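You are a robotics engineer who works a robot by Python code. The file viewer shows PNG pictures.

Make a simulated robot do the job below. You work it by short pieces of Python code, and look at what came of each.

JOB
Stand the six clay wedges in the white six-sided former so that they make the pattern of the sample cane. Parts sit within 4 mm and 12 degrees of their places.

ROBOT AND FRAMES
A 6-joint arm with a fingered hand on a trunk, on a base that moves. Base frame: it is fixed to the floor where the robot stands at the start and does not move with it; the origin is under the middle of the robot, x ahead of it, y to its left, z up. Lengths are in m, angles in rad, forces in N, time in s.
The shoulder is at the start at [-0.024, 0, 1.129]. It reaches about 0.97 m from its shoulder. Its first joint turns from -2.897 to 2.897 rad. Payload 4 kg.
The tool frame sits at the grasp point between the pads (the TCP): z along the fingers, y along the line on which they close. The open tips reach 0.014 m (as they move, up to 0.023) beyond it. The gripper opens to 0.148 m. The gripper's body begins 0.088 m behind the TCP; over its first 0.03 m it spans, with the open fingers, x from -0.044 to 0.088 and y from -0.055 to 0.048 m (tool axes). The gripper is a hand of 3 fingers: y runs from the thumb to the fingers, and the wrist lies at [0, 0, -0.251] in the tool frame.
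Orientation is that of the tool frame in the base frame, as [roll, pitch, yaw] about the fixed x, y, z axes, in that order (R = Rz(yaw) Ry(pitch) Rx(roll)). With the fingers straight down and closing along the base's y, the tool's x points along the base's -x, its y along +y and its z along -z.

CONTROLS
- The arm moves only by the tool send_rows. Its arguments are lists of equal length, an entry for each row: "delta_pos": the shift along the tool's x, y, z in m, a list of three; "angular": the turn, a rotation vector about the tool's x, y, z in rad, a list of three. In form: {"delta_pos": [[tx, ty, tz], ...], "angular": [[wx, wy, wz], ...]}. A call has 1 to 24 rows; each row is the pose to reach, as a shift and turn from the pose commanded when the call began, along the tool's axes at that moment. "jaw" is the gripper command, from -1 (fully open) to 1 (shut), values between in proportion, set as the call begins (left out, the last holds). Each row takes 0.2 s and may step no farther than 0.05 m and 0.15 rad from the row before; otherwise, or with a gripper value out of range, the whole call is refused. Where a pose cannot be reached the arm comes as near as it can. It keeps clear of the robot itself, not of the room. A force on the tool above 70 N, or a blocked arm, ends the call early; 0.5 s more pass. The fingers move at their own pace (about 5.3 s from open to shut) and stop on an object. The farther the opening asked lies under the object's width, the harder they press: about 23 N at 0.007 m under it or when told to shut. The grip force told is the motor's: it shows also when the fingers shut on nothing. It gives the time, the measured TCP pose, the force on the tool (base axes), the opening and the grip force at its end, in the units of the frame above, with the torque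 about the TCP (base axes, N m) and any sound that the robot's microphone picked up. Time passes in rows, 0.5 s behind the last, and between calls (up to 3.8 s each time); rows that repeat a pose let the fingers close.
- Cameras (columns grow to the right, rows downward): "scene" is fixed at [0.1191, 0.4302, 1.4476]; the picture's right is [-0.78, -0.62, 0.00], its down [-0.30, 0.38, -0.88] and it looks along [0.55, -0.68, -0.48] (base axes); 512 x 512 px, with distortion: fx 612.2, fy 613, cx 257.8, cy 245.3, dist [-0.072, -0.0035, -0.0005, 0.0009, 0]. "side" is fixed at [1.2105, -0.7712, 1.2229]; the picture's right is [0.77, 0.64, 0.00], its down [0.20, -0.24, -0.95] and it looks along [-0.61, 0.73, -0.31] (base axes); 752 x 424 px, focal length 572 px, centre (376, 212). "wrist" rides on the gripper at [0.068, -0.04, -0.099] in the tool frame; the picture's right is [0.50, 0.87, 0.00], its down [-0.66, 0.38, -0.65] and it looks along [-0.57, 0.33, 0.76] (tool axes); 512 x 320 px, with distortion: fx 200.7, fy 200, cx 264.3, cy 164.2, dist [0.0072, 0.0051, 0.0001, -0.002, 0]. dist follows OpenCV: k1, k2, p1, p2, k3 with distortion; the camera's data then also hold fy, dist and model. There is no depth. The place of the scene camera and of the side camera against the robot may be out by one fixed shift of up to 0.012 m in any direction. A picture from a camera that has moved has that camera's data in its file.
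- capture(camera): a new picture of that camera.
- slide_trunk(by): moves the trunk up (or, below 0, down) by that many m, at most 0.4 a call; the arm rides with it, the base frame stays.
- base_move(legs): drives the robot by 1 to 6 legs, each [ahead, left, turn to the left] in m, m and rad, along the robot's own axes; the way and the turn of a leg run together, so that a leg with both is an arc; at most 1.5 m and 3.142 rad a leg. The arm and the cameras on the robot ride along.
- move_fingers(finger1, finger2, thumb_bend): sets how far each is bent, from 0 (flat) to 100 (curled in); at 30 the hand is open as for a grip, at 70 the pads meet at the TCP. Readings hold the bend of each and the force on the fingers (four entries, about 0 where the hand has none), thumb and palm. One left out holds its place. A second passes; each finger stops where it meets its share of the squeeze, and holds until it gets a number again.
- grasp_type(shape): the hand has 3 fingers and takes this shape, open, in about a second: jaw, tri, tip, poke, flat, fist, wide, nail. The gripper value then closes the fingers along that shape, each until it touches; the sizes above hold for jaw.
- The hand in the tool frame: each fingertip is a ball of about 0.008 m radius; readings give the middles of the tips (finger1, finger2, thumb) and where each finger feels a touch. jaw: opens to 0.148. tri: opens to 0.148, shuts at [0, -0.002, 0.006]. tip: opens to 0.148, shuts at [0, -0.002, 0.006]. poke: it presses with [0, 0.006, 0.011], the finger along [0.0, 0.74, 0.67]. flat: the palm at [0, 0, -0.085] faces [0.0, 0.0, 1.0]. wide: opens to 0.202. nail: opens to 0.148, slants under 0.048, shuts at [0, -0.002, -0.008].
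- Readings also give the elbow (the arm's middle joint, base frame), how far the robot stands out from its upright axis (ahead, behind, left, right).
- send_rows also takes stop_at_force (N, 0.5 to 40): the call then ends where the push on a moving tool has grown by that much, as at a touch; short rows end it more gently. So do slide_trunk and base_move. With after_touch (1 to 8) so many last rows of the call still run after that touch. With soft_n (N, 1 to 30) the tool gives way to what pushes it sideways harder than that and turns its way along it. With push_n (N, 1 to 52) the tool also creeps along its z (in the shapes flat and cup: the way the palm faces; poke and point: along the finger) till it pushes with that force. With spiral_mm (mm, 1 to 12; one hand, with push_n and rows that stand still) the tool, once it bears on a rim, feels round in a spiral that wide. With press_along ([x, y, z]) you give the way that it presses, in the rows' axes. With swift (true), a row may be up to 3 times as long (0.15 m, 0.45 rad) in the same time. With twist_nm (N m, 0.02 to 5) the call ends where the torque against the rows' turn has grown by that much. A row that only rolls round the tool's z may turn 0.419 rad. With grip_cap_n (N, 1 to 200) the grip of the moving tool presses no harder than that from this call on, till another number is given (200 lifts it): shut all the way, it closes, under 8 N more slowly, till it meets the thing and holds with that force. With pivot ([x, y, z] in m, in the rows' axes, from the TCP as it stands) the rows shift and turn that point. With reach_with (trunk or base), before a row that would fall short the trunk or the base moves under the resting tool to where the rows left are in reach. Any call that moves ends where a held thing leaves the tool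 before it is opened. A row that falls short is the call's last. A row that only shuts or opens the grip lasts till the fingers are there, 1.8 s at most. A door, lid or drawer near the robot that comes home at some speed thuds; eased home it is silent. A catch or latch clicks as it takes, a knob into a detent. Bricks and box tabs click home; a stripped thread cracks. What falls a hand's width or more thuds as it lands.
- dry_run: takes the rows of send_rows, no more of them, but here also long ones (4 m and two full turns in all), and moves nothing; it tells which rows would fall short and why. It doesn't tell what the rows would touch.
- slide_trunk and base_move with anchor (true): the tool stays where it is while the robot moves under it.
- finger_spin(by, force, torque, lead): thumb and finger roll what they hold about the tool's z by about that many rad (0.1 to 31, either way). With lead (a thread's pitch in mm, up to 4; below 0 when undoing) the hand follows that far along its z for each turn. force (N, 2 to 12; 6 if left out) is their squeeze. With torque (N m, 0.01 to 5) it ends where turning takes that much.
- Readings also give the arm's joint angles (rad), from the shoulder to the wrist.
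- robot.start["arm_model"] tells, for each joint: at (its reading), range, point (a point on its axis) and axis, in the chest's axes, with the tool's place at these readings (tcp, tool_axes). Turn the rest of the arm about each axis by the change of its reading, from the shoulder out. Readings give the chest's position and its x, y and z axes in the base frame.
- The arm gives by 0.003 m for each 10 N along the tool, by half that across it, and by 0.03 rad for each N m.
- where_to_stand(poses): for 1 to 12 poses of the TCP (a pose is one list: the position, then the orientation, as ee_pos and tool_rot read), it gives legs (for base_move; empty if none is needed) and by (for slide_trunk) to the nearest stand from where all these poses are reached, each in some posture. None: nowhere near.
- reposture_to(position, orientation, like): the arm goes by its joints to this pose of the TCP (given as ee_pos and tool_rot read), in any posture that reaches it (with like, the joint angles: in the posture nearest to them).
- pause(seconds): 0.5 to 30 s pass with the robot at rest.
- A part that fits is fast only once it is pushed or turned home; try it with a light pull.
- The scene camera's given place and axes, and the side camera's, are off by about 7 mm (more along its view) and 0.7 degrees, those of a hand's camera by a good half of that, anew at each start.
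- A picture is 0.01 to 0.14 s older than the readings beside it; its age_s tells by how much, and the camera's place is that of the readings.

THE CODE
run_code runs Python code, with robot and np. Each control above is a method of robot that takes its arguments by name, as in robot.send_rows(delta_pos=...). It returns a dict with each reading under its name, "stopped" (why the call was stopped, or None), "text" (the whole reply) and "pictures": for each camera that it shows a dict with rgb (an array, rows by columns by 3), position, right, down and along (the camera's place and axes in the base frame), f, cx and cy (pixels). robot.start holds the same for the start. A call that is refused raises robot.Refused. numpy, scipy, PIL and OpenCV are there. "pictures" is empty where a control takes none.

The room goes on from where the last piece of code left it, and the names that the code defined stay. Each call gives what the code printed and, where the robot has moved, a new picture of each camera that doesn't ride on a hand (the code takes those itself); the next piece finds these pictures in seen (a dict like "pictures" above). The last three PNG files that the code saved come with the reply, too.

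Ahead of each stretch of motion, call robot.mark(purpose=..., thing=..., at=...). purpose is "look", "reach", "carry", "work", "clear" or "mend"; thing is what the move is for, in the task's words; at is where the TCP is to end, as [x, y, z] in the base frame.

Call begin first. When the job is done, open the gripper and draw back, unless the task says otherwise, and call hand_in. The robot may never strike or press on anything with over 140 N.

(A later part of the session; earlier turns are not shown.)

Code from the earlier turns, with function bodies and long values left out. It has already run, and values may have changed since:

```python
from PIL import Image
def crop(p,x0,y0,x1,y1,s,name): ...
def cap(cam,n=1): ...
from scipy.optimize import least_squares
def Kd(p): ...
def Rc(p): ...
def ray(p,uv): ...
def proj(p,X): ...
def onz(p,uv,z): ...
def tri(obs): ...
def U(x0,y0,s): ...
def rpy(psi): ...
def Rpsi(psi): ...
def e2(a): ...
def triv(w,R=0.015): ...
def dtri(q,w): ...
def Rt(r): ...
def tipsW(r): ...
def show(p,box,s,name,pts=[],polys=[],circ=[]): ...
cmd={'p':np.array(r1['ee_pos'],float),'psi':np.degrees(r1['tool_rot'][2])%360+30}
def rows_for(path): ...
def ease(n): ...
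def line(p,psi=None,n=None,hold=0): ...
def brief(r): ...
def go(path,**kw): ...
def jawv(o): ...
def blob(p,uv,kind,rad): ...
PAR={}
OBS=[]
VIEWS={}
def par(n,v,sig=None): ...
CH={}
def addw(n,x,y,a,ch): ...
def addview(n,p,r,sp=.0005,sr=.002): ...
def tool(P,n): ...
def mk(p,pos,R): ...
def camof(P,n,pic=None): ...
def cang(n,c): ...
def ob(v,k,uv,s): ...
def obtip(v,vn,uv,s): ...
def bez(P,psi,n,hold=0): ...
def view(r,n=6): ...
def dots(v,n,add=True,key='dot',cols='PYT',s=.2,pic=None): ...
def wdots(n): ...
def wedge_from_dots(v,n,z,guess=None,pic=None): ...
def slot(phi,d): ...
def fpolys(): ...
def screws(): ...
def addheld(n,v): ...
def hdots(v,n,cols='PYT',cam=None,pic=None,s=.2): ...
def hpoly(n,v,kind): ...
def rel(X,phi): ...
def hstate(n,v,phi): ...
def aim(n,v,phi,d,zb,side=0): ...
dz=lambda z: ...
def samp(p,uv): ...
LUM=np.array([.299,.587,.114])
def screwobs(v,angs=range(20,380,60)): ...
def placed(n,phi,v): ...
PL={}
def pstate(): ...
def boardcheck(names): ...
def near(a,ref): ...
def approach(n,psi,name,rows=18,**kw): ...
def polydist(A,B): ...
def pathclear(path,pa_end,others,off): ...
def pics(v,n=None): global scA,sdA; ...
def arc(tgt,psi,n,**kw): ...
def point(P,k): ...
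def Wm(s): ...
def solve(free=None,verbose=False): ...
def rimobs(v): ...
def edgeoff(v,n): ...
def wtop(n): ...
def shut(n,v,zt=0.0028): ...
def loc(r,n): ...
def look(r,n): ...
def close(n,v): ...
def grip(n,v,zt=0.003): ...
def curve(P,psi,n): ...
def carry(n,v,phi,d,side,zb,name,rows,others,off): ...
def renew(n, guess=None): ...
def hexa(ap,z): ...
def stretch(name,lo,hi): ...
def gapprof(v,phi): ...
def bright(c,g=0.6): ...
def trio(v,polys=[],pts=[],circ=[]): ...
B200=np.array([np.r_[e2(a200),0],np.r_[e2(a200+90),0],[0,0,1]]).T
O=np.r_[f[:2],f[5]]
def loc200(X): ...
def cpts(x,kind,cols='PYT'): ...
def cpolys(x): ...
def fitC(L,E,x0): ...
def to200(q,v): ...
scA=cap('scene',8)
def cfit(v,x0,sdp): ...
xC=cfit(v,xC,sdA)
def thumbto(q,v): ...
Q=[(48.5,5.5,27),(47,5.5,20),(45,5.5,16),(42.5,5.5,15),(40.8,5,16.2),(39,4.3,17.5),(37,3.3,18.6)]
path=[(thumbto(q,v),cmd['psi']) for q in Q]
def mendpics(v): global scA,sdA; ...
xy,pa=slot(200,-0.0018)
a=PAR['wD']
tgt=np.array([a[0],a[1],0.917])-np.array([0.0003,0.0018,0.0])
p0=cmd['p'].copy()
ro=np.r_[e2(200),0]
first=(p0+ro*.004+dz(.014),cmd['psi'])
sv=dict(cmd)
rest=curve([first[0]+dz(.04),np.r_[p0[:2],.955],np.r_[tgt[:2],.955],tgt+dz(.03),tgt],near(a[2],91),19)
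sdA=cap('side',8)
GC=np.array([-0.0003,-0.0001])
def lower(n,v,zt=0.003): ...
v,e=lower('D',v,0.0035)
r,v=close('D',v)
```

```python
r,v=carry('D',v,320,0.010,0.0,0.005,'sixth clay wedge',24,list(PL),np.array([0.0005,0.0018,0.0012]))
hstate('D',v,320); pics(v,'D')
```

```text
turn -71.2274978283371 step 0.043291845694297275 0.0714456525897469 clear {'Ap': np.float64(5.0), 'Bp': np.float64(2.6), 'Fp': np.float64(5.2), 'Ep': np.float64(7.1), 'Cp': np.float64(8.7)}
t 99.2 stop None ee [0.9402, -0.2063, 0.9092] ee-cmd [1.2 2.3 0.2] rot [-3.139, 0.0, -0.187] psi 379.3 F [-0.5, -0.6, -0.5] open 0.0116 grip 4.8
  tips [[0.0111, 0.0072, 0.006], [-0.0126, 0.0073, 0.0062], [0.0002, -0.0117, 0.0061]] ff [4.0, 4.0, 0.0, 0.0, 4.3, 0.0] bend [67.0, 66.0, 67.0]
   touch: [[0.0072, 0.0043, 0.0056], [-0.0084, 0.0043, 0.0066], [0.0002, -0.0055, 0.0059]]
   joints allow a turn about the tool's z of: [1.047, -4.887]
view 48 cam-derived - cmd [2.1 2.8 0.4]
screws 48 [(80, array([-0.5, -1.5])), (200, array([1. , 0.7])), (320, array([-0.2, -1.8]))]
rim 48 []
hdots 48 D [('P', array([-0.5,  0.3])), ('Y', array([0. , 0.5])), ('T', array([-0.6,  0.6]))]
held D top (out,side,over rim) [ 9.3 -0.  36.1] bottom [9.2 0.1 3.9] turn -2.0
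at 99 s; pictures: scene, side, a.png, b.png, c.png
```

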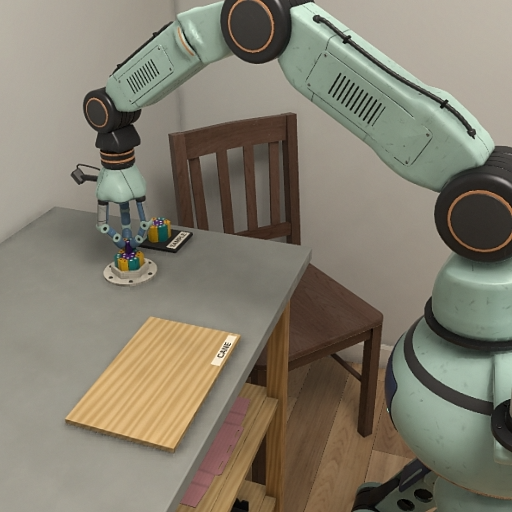

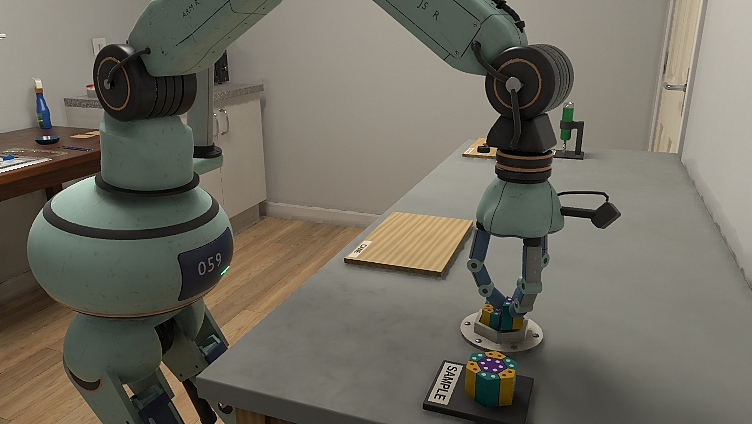

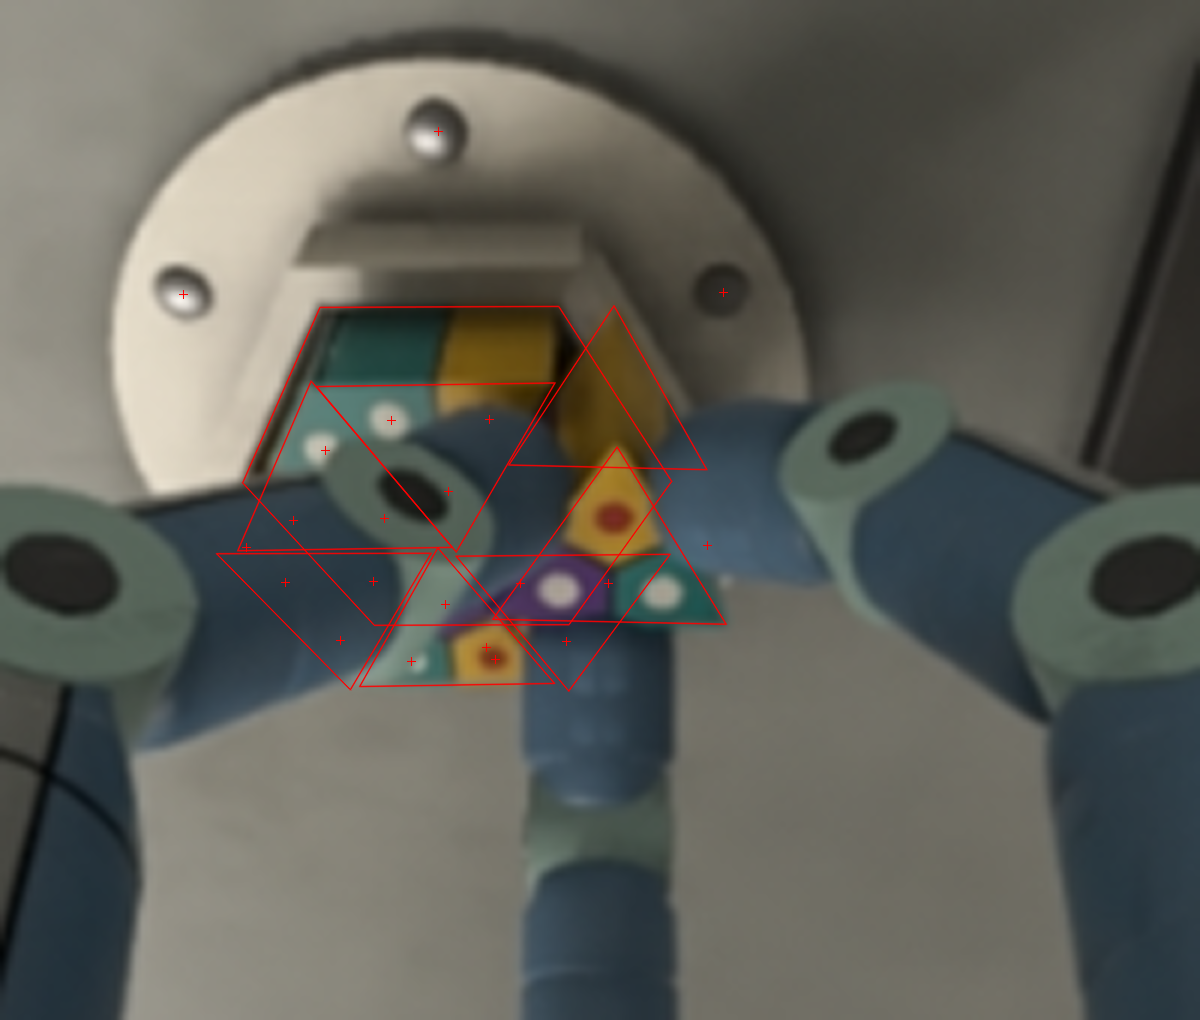

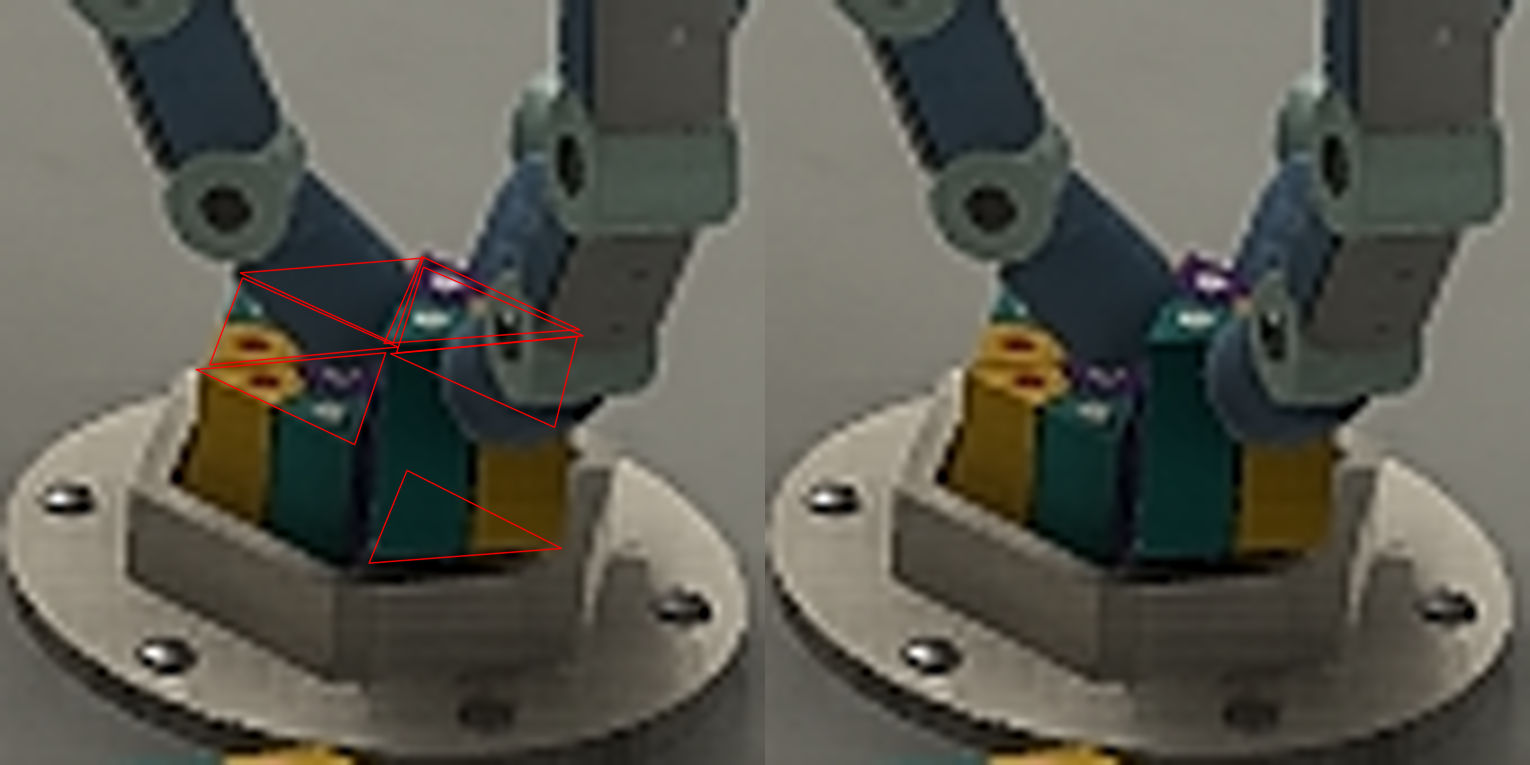

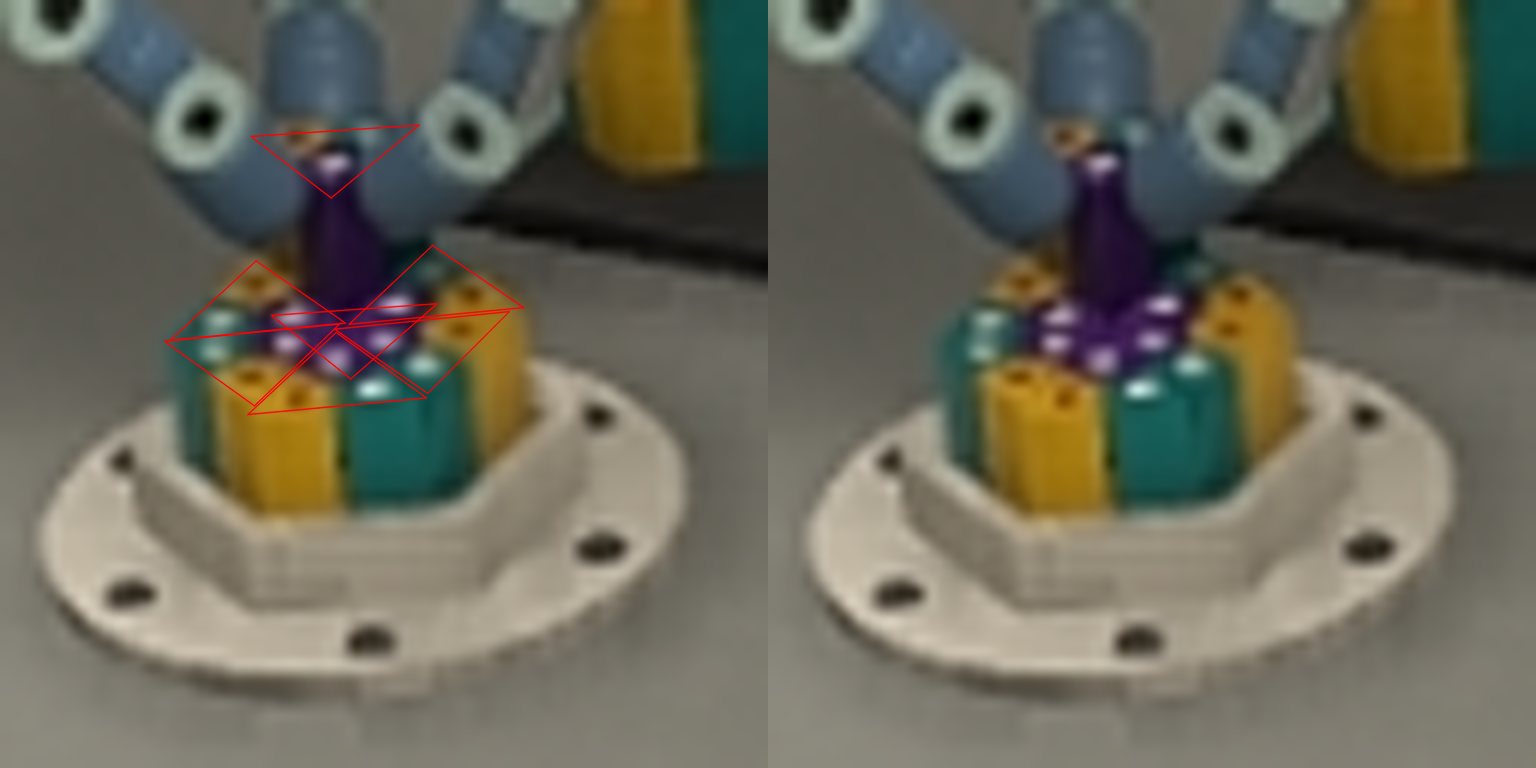

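```python
OBS[:]=[o for o in OBS if not(o[0]==v and o[1]==('screw',200))]
u=U(165,55,6); ob(v,('screw',20),u(436,134),.3); dots(v,'Bp',cols='T'); ob(v,('dot','Cp','Y'),u(492,658),.3); ob(v,('out',50),u(293,266),.5)
solve(['v'+v,'hD'])
hdots(v,'D','PT','sd',sdA,.3); hdots(v,'D','P','sc',scA,.3); ob('sd',('h','D','bot','T',v),U(460,268,9)(371,562),.6); ob('sd',('h','D','bot','Y',v),U(460,268,9)(563,546),.6)
solve(['v'+v,'hD'],verbose=True); print(PAR['hD'],PAR['v'+v]); hstate('D',v,320)
def gaps(n,v,phi,others):
    out={}
    for kind in('ctop','cbot'):
        c=point(PAR,('h',n,kind,'P',v)); p=point(PAR,('h',n,kind[1:],'P',v))-c; T=triv([c[0],c[1],np.degrees(np.arctan2(p[1],p[0]))])
        out[kind]={k:round(1000*float(polydist(T,wtop(k)[:,:2])),1) for k in others}; out[kind]['wall']=round(24.4-1000*float(((T-PAR['fm'][:2])@e2(phi+PAR['fm'][2]+10)).max()),1)
    print(out)
gaps('D',v,320,['Ap','Bp'])
Image.fromarray(bright(show(camof(PAR,v),(185,65,305,185),10,None,[screws()]+[wdots(k) for k in PL]+[hpoly('D',v,'bot'),hpoly('D',v,'top'),hpoly('D',v,'dot')]),.7)).save('a.png')
```

```text
48 Bp [('T', array([-0.5, -0.1]))]
hdots 48 D [('P', array([-0.1, -0.1])), ('T', array([-0.1, -0.2]))]
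hdots 48 D [('P', array([ 0.2, -0.3]))]
[  -0.0007    0.0014    0.004     0.0017   -0.0004 -148.4338] [-0.0008 -0.0007  0.0006  0.0005  0.0002 -0.0005]
held D top (out,side,over rim) [ 9.8  0.  36.8] bottom [9.8 0.2 4.6] turn -1.9
{'ctop': {'Ap': 3.9, 'Bp': 3.4, 'wall': -8.7}, 'cbot': {'Ap': 3.9, 'Bp': 3.3, 'wall': -8.7}}
at 99 s; pictures: a.png
```

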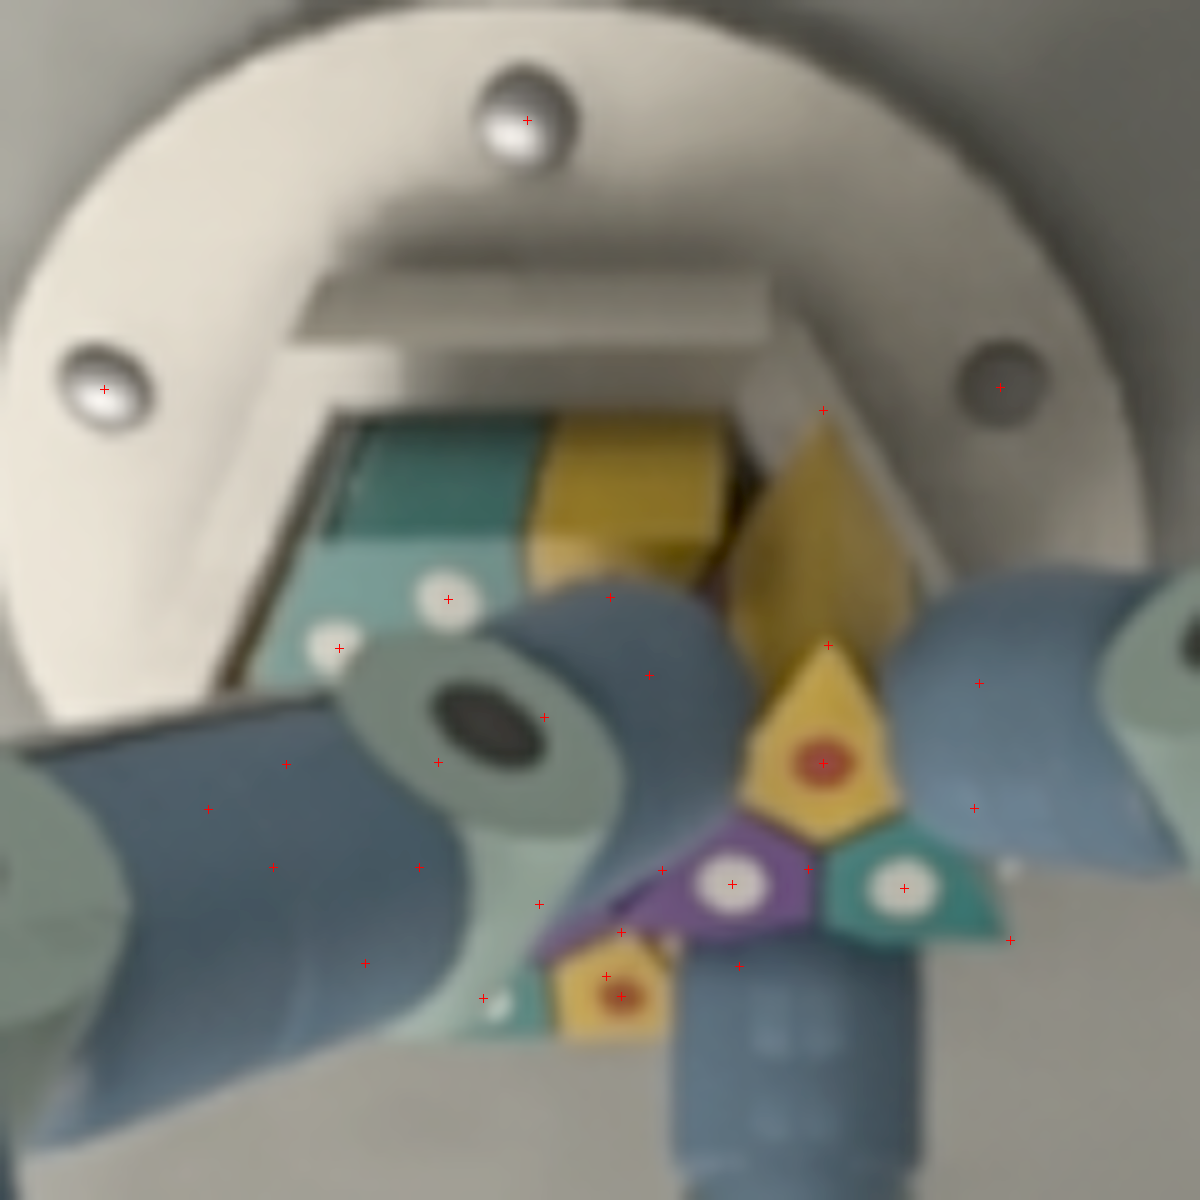

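```python
def loc(r,n,angs=(80,20,320)):
    prev=list(VIEWS)[-1]; v=view(r); screwobs(v,angs); solve(['v'+v])
    if n: hdots(v,n)
    return v
p0,ps=aim('D',v,320,0.006,0.0025,0.0002); p1,_=aim('D',v,320,0.0033,0.0018,-0.0004); p2,_=aim('D',v,320,0.0011,0.0018,-0.00165); ps+=0.4
r=go([((cmd['p']+p0)/2,ps),(p0,ps),(p1,ps),((2*p1+p2)/3,ps),((p1+2*p2)/3,ps),(p2,ps)])
v=loc(r,'D'); hstate('D',v,320); gaps('D',v,320,['Ap','Bp']); pics(v,'D')
for n in PL: dots('sc',n,pic=scA,add=False)
```

```text
held D top (out,side,over rim) [ 9.8  0.  36.8] bottom [9.8 0.2 4.6] turn -1.9
held D top (out,side,over rim) [ 9.8  0.  36.8] bottom [9.8 0.2 4.6] turn -1.9
held D top (out,side,over rim) [ 9.8  0.  36.8] bottom [9.8 0.2 4.6] turn -1.9
t 100.8 stop None ee [0.932, -0.2045, 0.9058] ee-cmd [ 0.8 -0.2 -0.4] rot [-3.14, 0.001, -0.153] psi 381.2 F [0.1, 0.2, -0.4] open 0.0117 grip 5.1
  tips [[0.013, 0.0074, 0.0058], [-0.012, 0.007, 0.0059], [0.0002, -0.0117, 0.0061]] ff [4.1, 3.9, 0.0, 0.0, 4.2, 0.0] bend [67.0, 67.0, 67.0]
   touch: [[0.0067, 0.0039, 0.0061], [-0.0065, 0.0046, 0.0066], [0.0001, -0.0065, 0.0056]]
   joints allow a turn about the tool's z of: [1.047, -4.712]
view 49 cam-derived - cmd [2.  0.8 2.1]
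screws 49 [(80, array([1.1, 0.4])), (320, array([1.1, 0. ]))]
hdots 49 D [('P', array([ 0.6, -0.1])), ('Y', array([ 0.1, -0.5])), ('T', array([ 0.6, -0.7]))]
held D top (out,side,over rim) [ 1.9 -2.1 33.9] bottom [ 1.8 -2.   1.7] turn 0.1
{'ctop': {'Ap': -1.7, 'Bp': 1.7, 'wall': -0.4}, 'cbot': {'Ap': -1.6, 'Bp': 1.5, 'wall': -0.3}}
sc Ap [('P', array([0.3, 0.2])), ('Y', array([-3.3,  0.2])), ('T', array([0.2, 0.3]))]
sc Bp [('P', array([-0.1,  0.2])), ('Y', array([1.3, 1.8])), ('T', array([-0.5,  2.5]))]
sc Fp [('P', array([-0.1,  0. ])), ('Y', array([-0.2,  0.2])), ('T', array([-0.2,  0.1]))]
sc Ep [('P', array([-0.2,  0. ])), ('Y', array([-0.2, -0. ])), ('T', array([-0.1,  0.1]))]
sc Cp [('P', array([-0.2,  0.3])), ('Y', array([0.2, 0.1])), ('T', array([0. , 0.1]))]
at 101 s; pictures: scene, side, a.png, b.png, c.png
```

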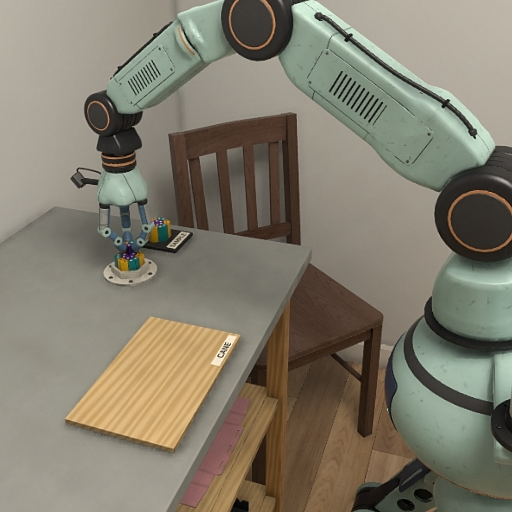

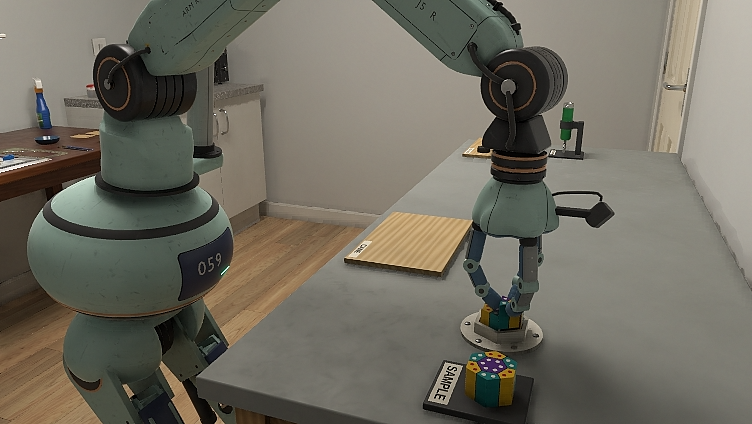

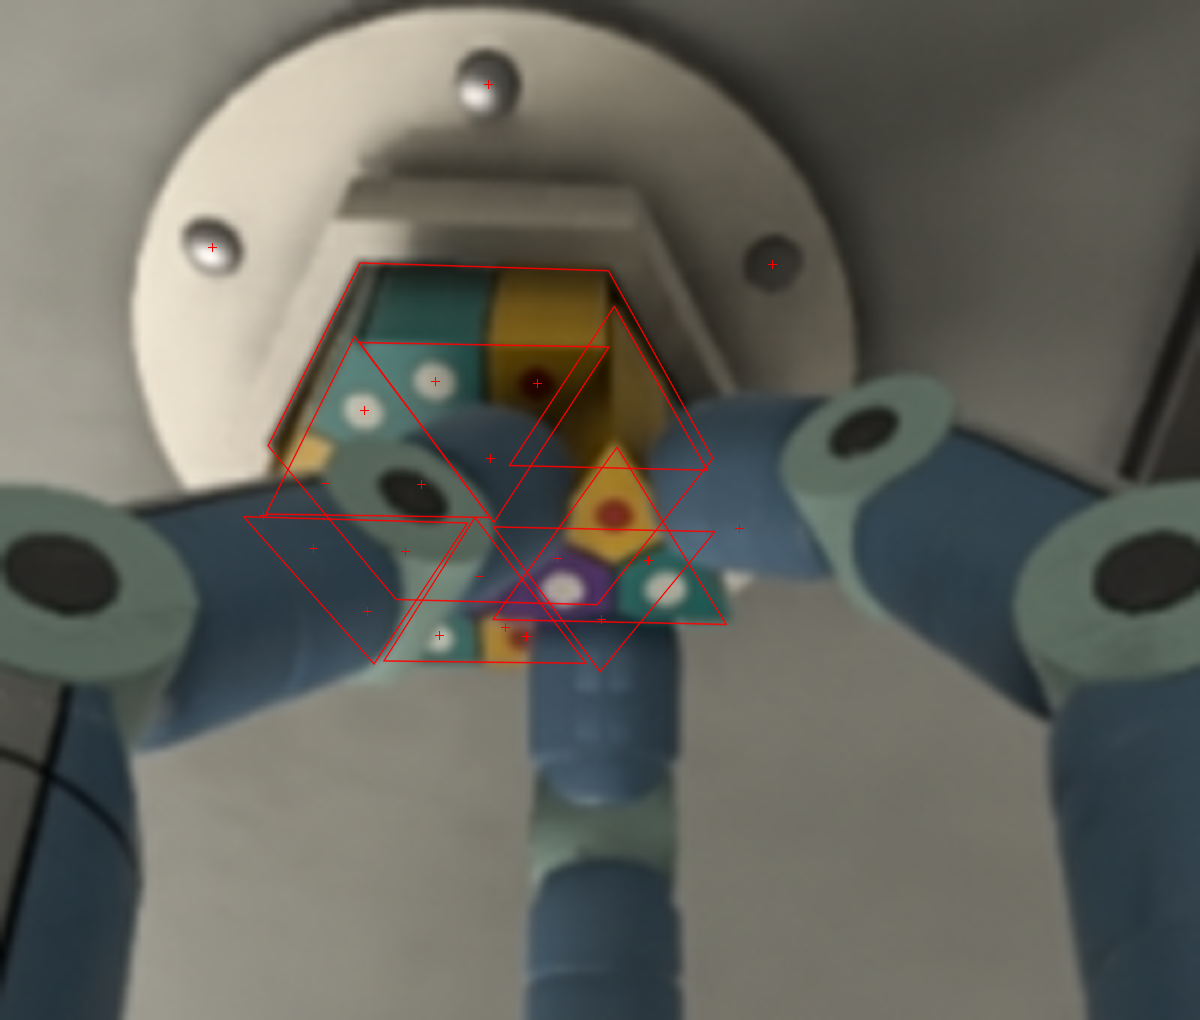

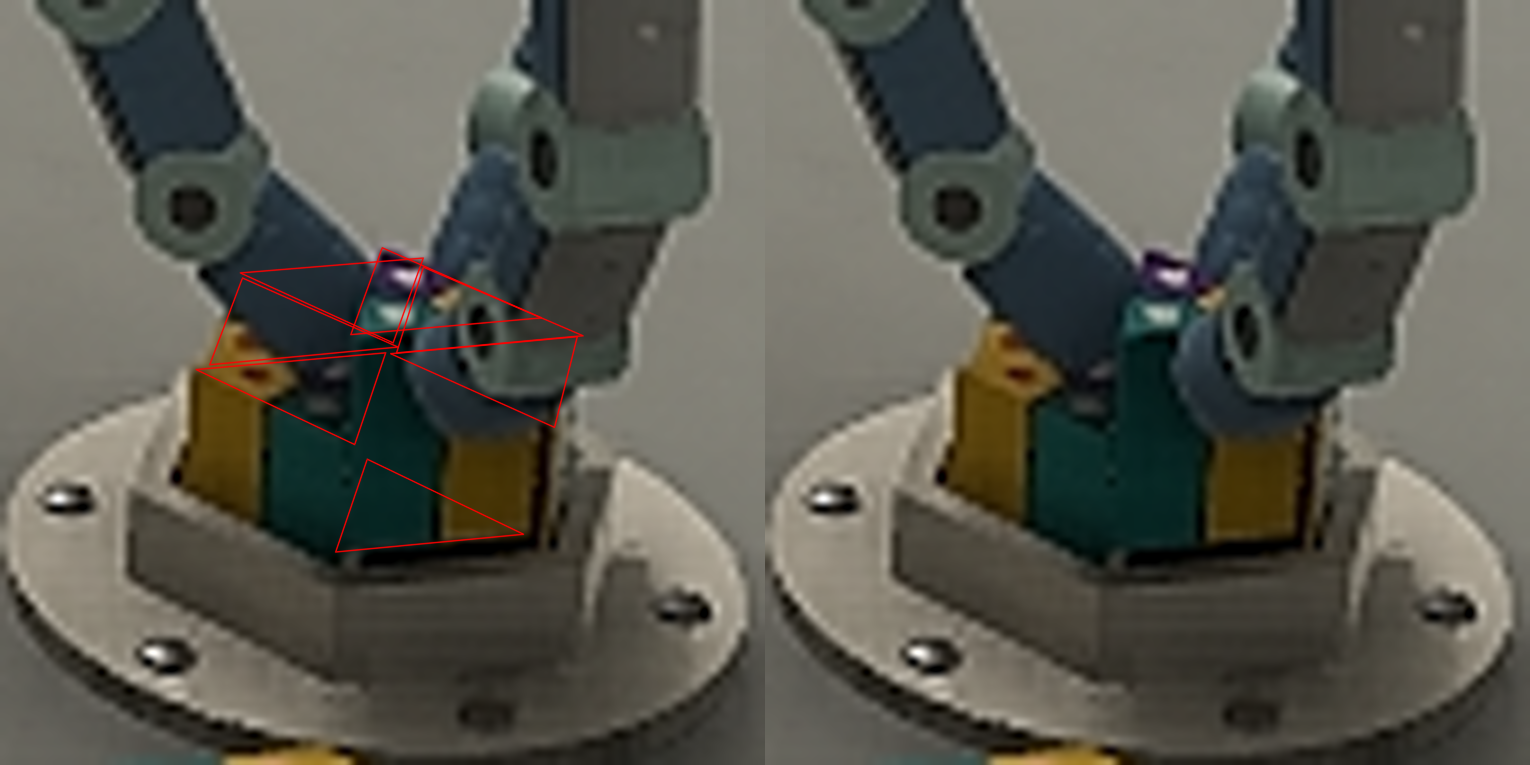

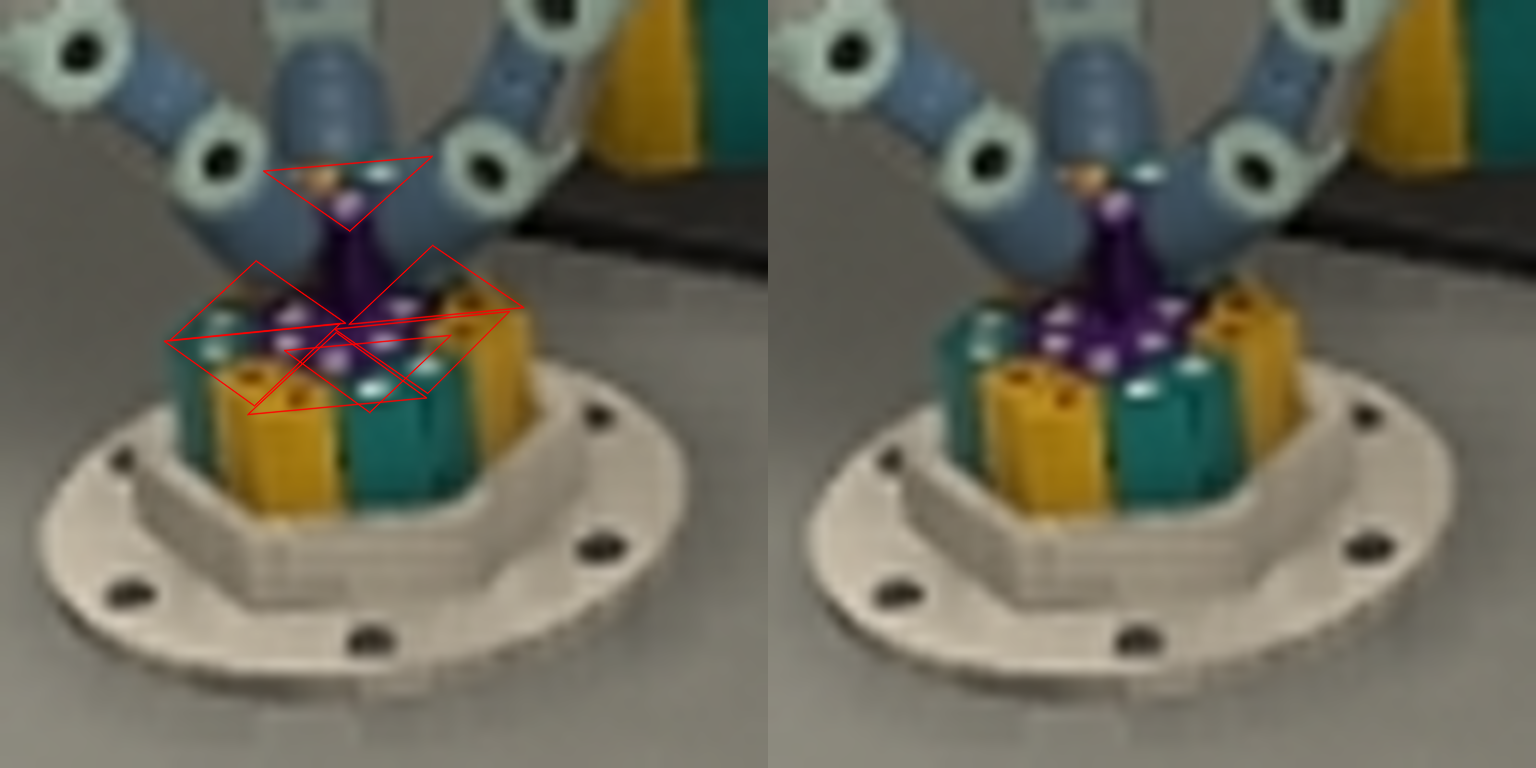

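```python
def refit(v,phi=320):
    global sdA,scA
    n='D'+v; CH[n]=CH['D']; par('h'+n,PAR['hD'],[.001,.001,.00015,.008,.008,2])
    OBS[:]=[o for o in OBS if not(o[1][0]=='h' and o[1][1]=='D' and o[1][4]==v)]
    sdA=cap('side',8); hdots(v,n); solve(['v'+v,'h'+n]); hdots(v,n,'PT','sd',sdA,.3); solve(['v'+v,'h'+n]); return n
def step(d,s,z=0): 
    a=320+PAR['fm'][2]+10; return np.r_[(d*e2(a)+s*e2(a+90)),z]/1000
p=cmd['p']+step(-1.35,-0.7)
r=go([((cmd['p']+p)/2,cmd['psi']),(p,cmd['psi'])])
v=loc(r,None); dots(v,'Bp',cols='YT'); dots(v,'Ep',cols='T'); n=refit(v); hstate(n,v,320); gaps(n,v,320,['Ap','Bp']); pics(v,n)
for k in PL: dots('sc',k,pic=scA,add=False)
```

```text
t 101.5 stop None ee [0.9311, -0.2032, 0.9062] ee-cmd [1.4 0.8 0. ] rot [-3.14, 0.001, -0.153] psi 381.2 F [0.4, 0.0, -0.7] open 0.0117 grip 5.6
  tips [[0.0121, 0.0065, 0.0056], [-0.0127, 0.0075, 0.0065], [0.0002, -0.0117, 0.0061]] ff [3.9, 3.9, 0.0, 0.1, 4.2, 0.1] bend [67.0, 67.0, 67.0]
   touch: [[0.0068, 0.0043, 0.006], [-0.0073, 0.0044, 0.006], [-0.0002, -0.0063, 0.0062]]
   joints allow a turn about the tool's z of: [1.047, -4.712]
view 50 cam-derived - cmd [1.2 1.4 0.8]
screws 50 [(80, array([ 1.3, -0.3])), (320, array([ 0.9, -0.6]))]
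50 Bp [('Y', array([0.2, 0.8])), ('T', array([-0.6,  0.1]))]
50 Ep [('T', array([-0.2,  0.1]))]
hdots 50 D50 [('P', array([ 0.4, -0.1])), ('Y', array([ 0. , -0.1])), ('T', array([ 0.3, -0.4]))]
hdots 50 D50 [('P', array([ 0. , -0.2])), ('T', array([ 0.3, -0.2]))]
held D50 top (out,side,over rim) [ 0.2 -2.4 34. ] bottom [ 0.2 -2.3  1.8] turn 1.1
{'ctop': {'Ap': -2.9, 'Bp': 1.1, 'wall': 1.0}, 'cbot': {'Ap': -2.8, 'Bp': 1.0, 'wall': 1.1}}
sc Ap [('P', array([0.6, 0.6])), ('Y', array([-0.8, -1.4])), ('T', array([-1.3, -4.3]))]
sc Bp [('P', array([-0.1,  0.2])), ('Y', array([1.2, 2. ])), ('T', array([-0.4,  2.5]))]
sc Fp [('P', array([-0.1,  0. ])), ('Y', array([ 0.2, -0.8])), ('T', array([-0.2,  0.1]))]
sc Ep [('P', array([-0.2,  0. ])), ('Y', array([-0.2, -0. ])), ('T', array([-0. ,  0.1]))]
sc Cp [('P', array([0.3, 0.5])), ('Y', array([-0.1,  3.5])), ('T', array([0.4, 0.3]))]
at 102 s; pictures: scene, side, a.png, b.png, c.png
```

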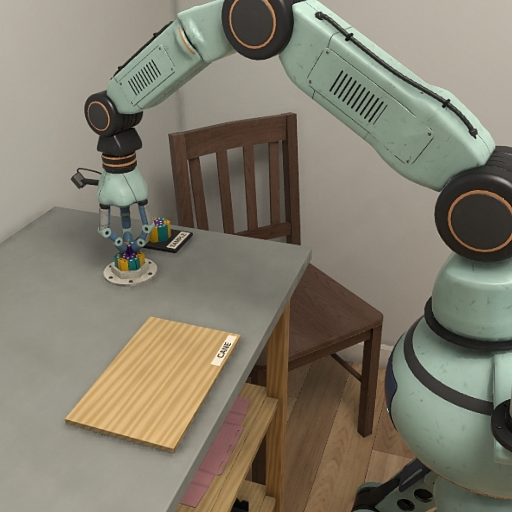

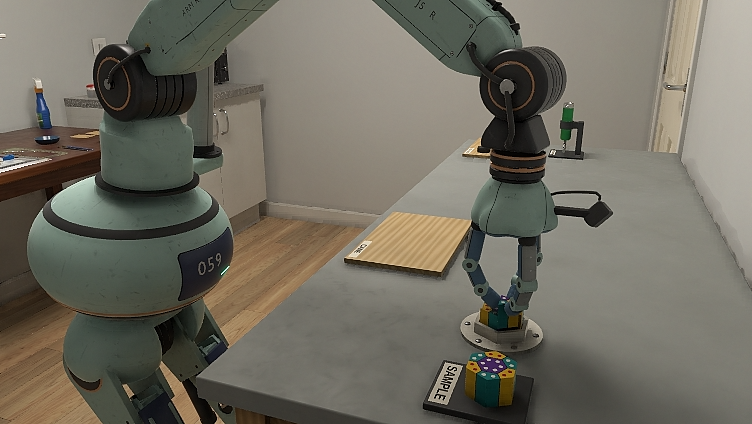

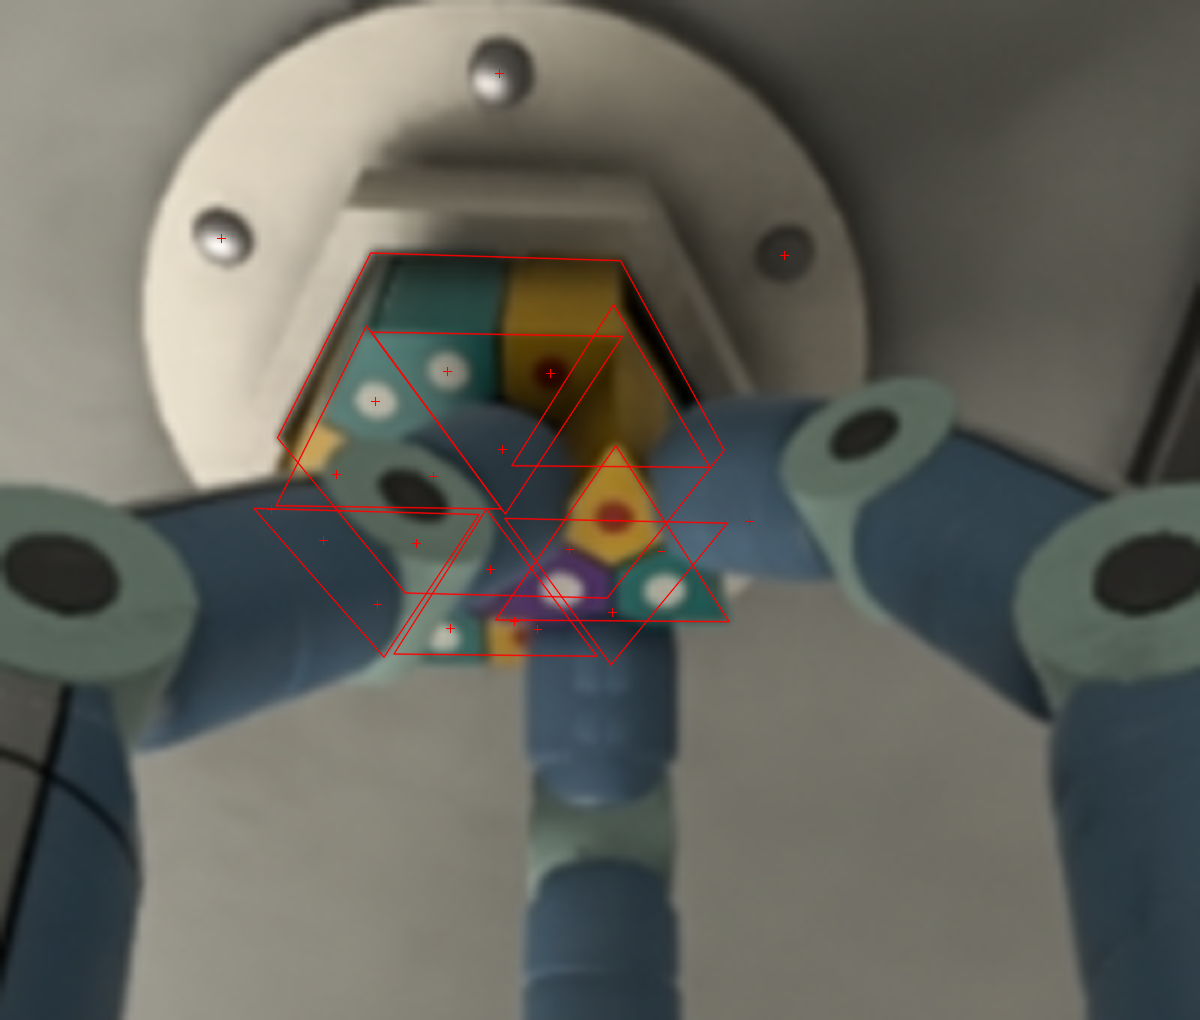

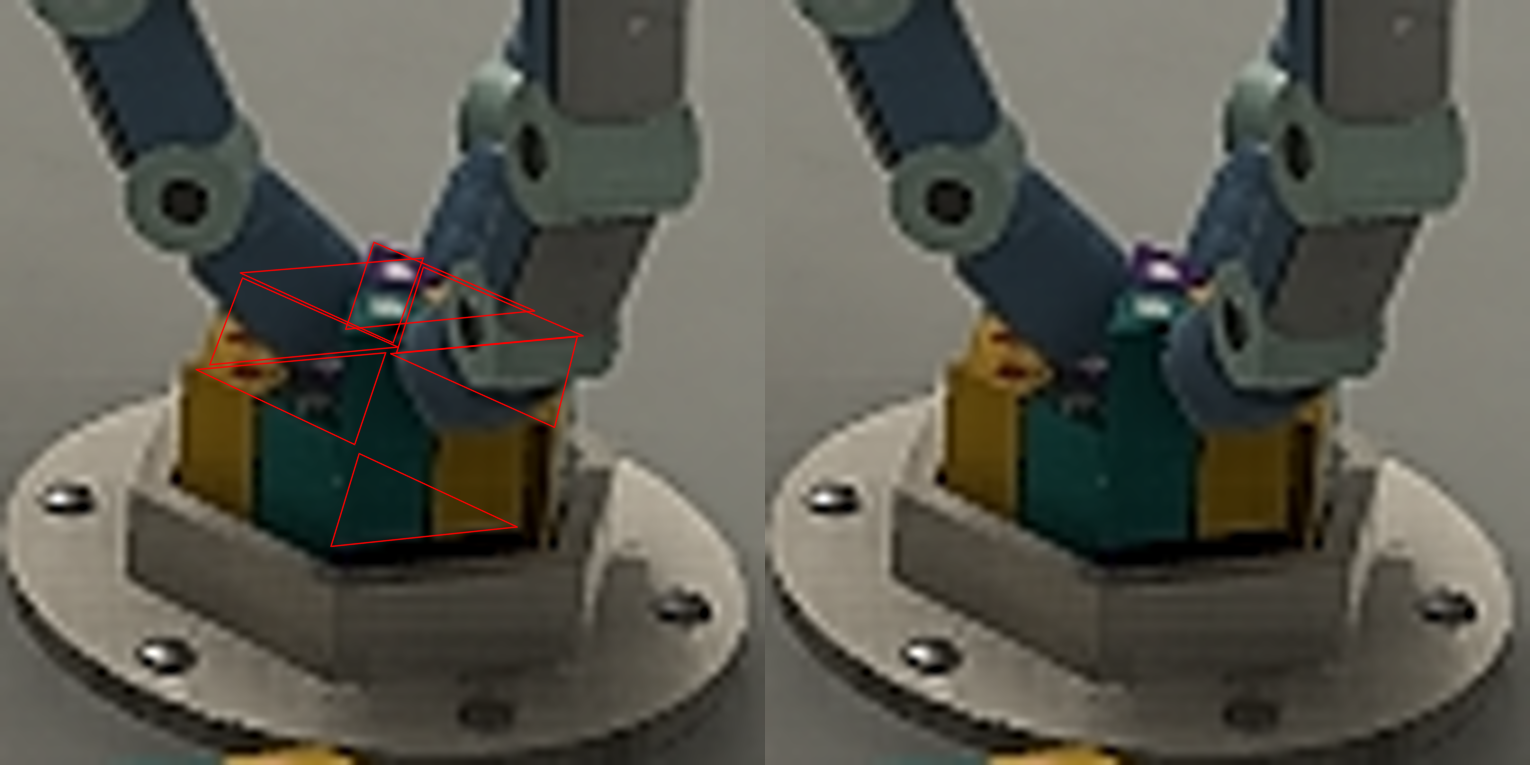

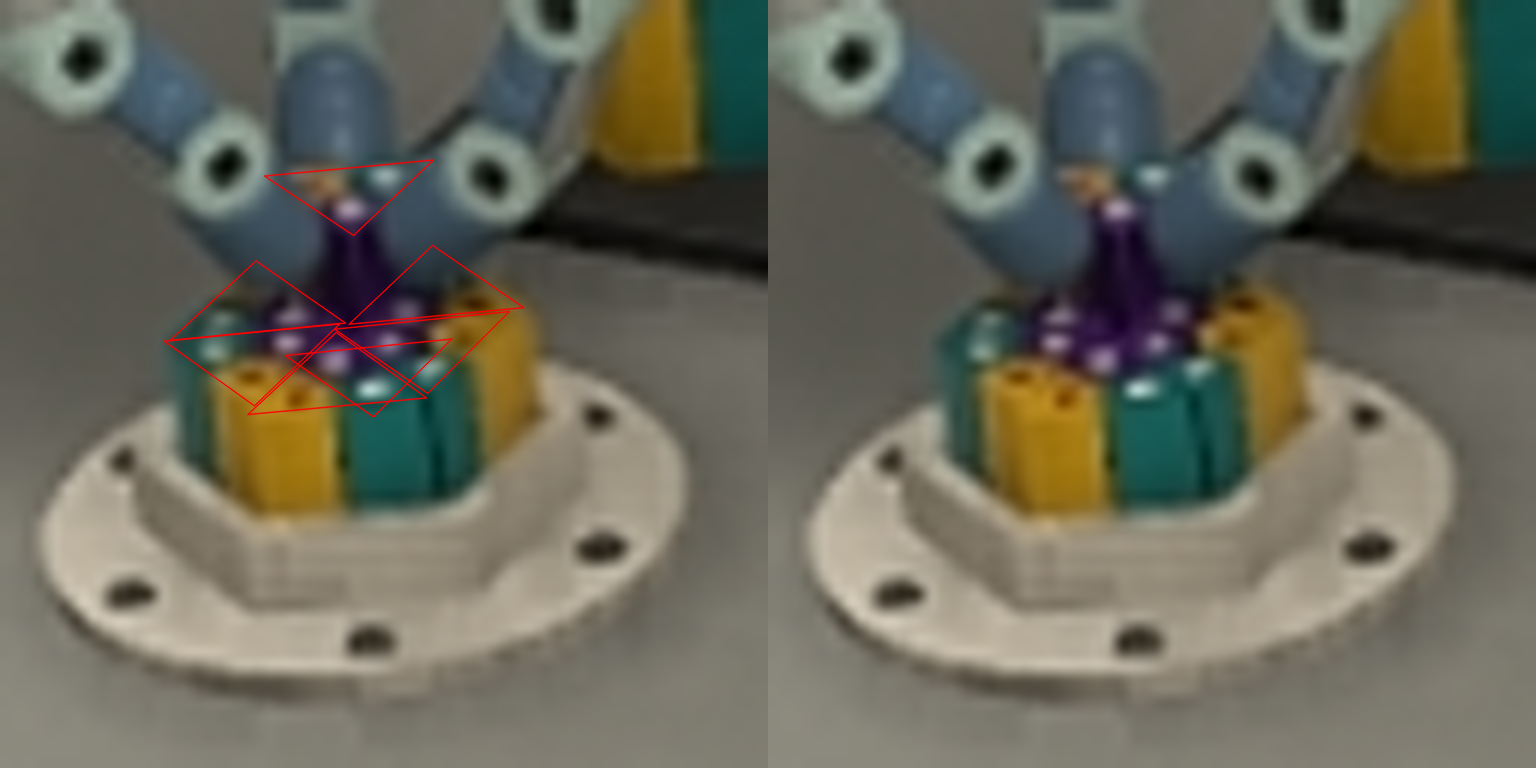

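```python
renew('Ap',0.0028*e2(170)); renew('Cp',0.0015*e2(175))
pa_=cmd['p']+step(0.8,1.5); pb=cmd['p']+step(-0.2,2.25)
r=go([(pa_,cmd['psi']),((pa_+pb)/2,cmd['psi']),(pb,cmd['psi'])])
v=loc(r,None)
def screw20(v):
    c=camof(PAR,v); c0=camof(PAR,'48'); q0=U(165,55,6)(436,134); q=proj(c,point(PAR,('screw',20)))[0]
    g=np.arange(-7,7.1,.5); G=np.stack(np.meshgrid(g,g),-1); T0=samp(c0,q0+G)@LUM
    s=least_squares(lambda x:((samp(c,x[:2]+G*x[2])@LUM)*x[3]+x[4]-T0).ravel(),np.r_[q,1,1,0],diff_step=None,jac=lambda x:np.array([(((samp(c,(x+d)[:2]+G*(x+d)[2])@LUM)*(x+d)[3]+(x+d)[4])-((samp(c,(x-d)[:2]+G*(x-d)[2])@LUM)*(x-d)[3]+(x-d)[4])).ravel()/(2*d.sum()) for d in np.diag([.25,.25,.03,.01,1])]).T)
    print('screw20',(s.x[:2]-q).round(1)); ob(v,('screw',20),s.x[:2],.25)
screw20(v); n=refit(v); hstate(n,v,320); gaps(n,v,320,['Ap','Bp']); pics(v,n)
dots(v,'Bp',cols='T',add=False); dots(v,'Ep',cols='T',add=False)
for k in PL: dots('sc',k,pic=scA,add=False)
```

```text
t 102.4 stop None ee [0.9321, -0.201, 0.9063] ee-cmd [1.1 1.1 0.1] rot [-3.14, 0.001, -0.153] psi 381.2 F [0.3, -0.1, -0.7] open 0.0117 grip 4.8
  tips [[0.0121, 0.0065, 0.0056], [-0.0127, 0.0075, 0.0065], [0.0002, -0.0117, 0.0061]] ff [3.8, 4.0, 0.1, 0.1, 4.0, 0.1] bend [67.0, 67.0, 67.0]
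   touch: [[0.0069, 0.0043, 0.0056], [-0.0076, 0.0044, 0.0062], [-0.0002, -0.0057, 0.0064]]
   joints allow a turn about the tool's z of: [1.047, -4.712]
view 51 cam-derived - cmd [0.6 1.8 0.6]
screws 51 [(80, array([-0.1, -0.3])), (320, array([-0. , -0.5]))]
screw20 [-0.2  0.7]
hdots 51 D51 [('P', array([ 0.3, -0. ])), ('Y', array([ 0.1, -0.1])), ('T', array([ 0.2, -0.1]))]
hdots 51 D51 [('P', array([-0.2,  0.1])), ('T', array([-0.,  0.]))]
held D51 top (out,side,over rim) [ 0.  -0.7 33.6] bottom [-0.  -0.6  1.4] turn 0.7
{'ctop': {'Ap': 1.0, 'Bp': -0.4, 'wall': 1.3}, 'cbot': {'Ap': 1.1, 'Bp': -0.4, 'wall': 1.4}}
51 Bp [('T', array([-1.3, -0.2]))]
51 Ep [('T', array([-0.5,  0.1]))]
sc Ap [('P', array([-0.4,  0.1])), ('Y', array([-1.8, -1.8])), ('T', array([1.4, 4.1]))]
sc Bp [('P', array([-0.1,  0.2])), ('Y', array([0.9, 2.2])), ('T', array([-0.3,  2.6]))]
sc Fp [('P', array([-0.1,  0. ])), ('Y', array([ 0.9, -3.4])), ('T', array([-0.2,  0.1]))]
sc Ep [('P', array([-0.1,  0. ])), ('Y', array([-0.2, -0. ])), ('T', array([0.1, 0.2]))]
sc Cp [('P', array([-0.2,  0.2])), ('Y', array([-0.6,  3.2])), ('T', array([-0.1,  0. ]))]
at 102 s; pictures: scene, side, a.png, b.png, c.png
```

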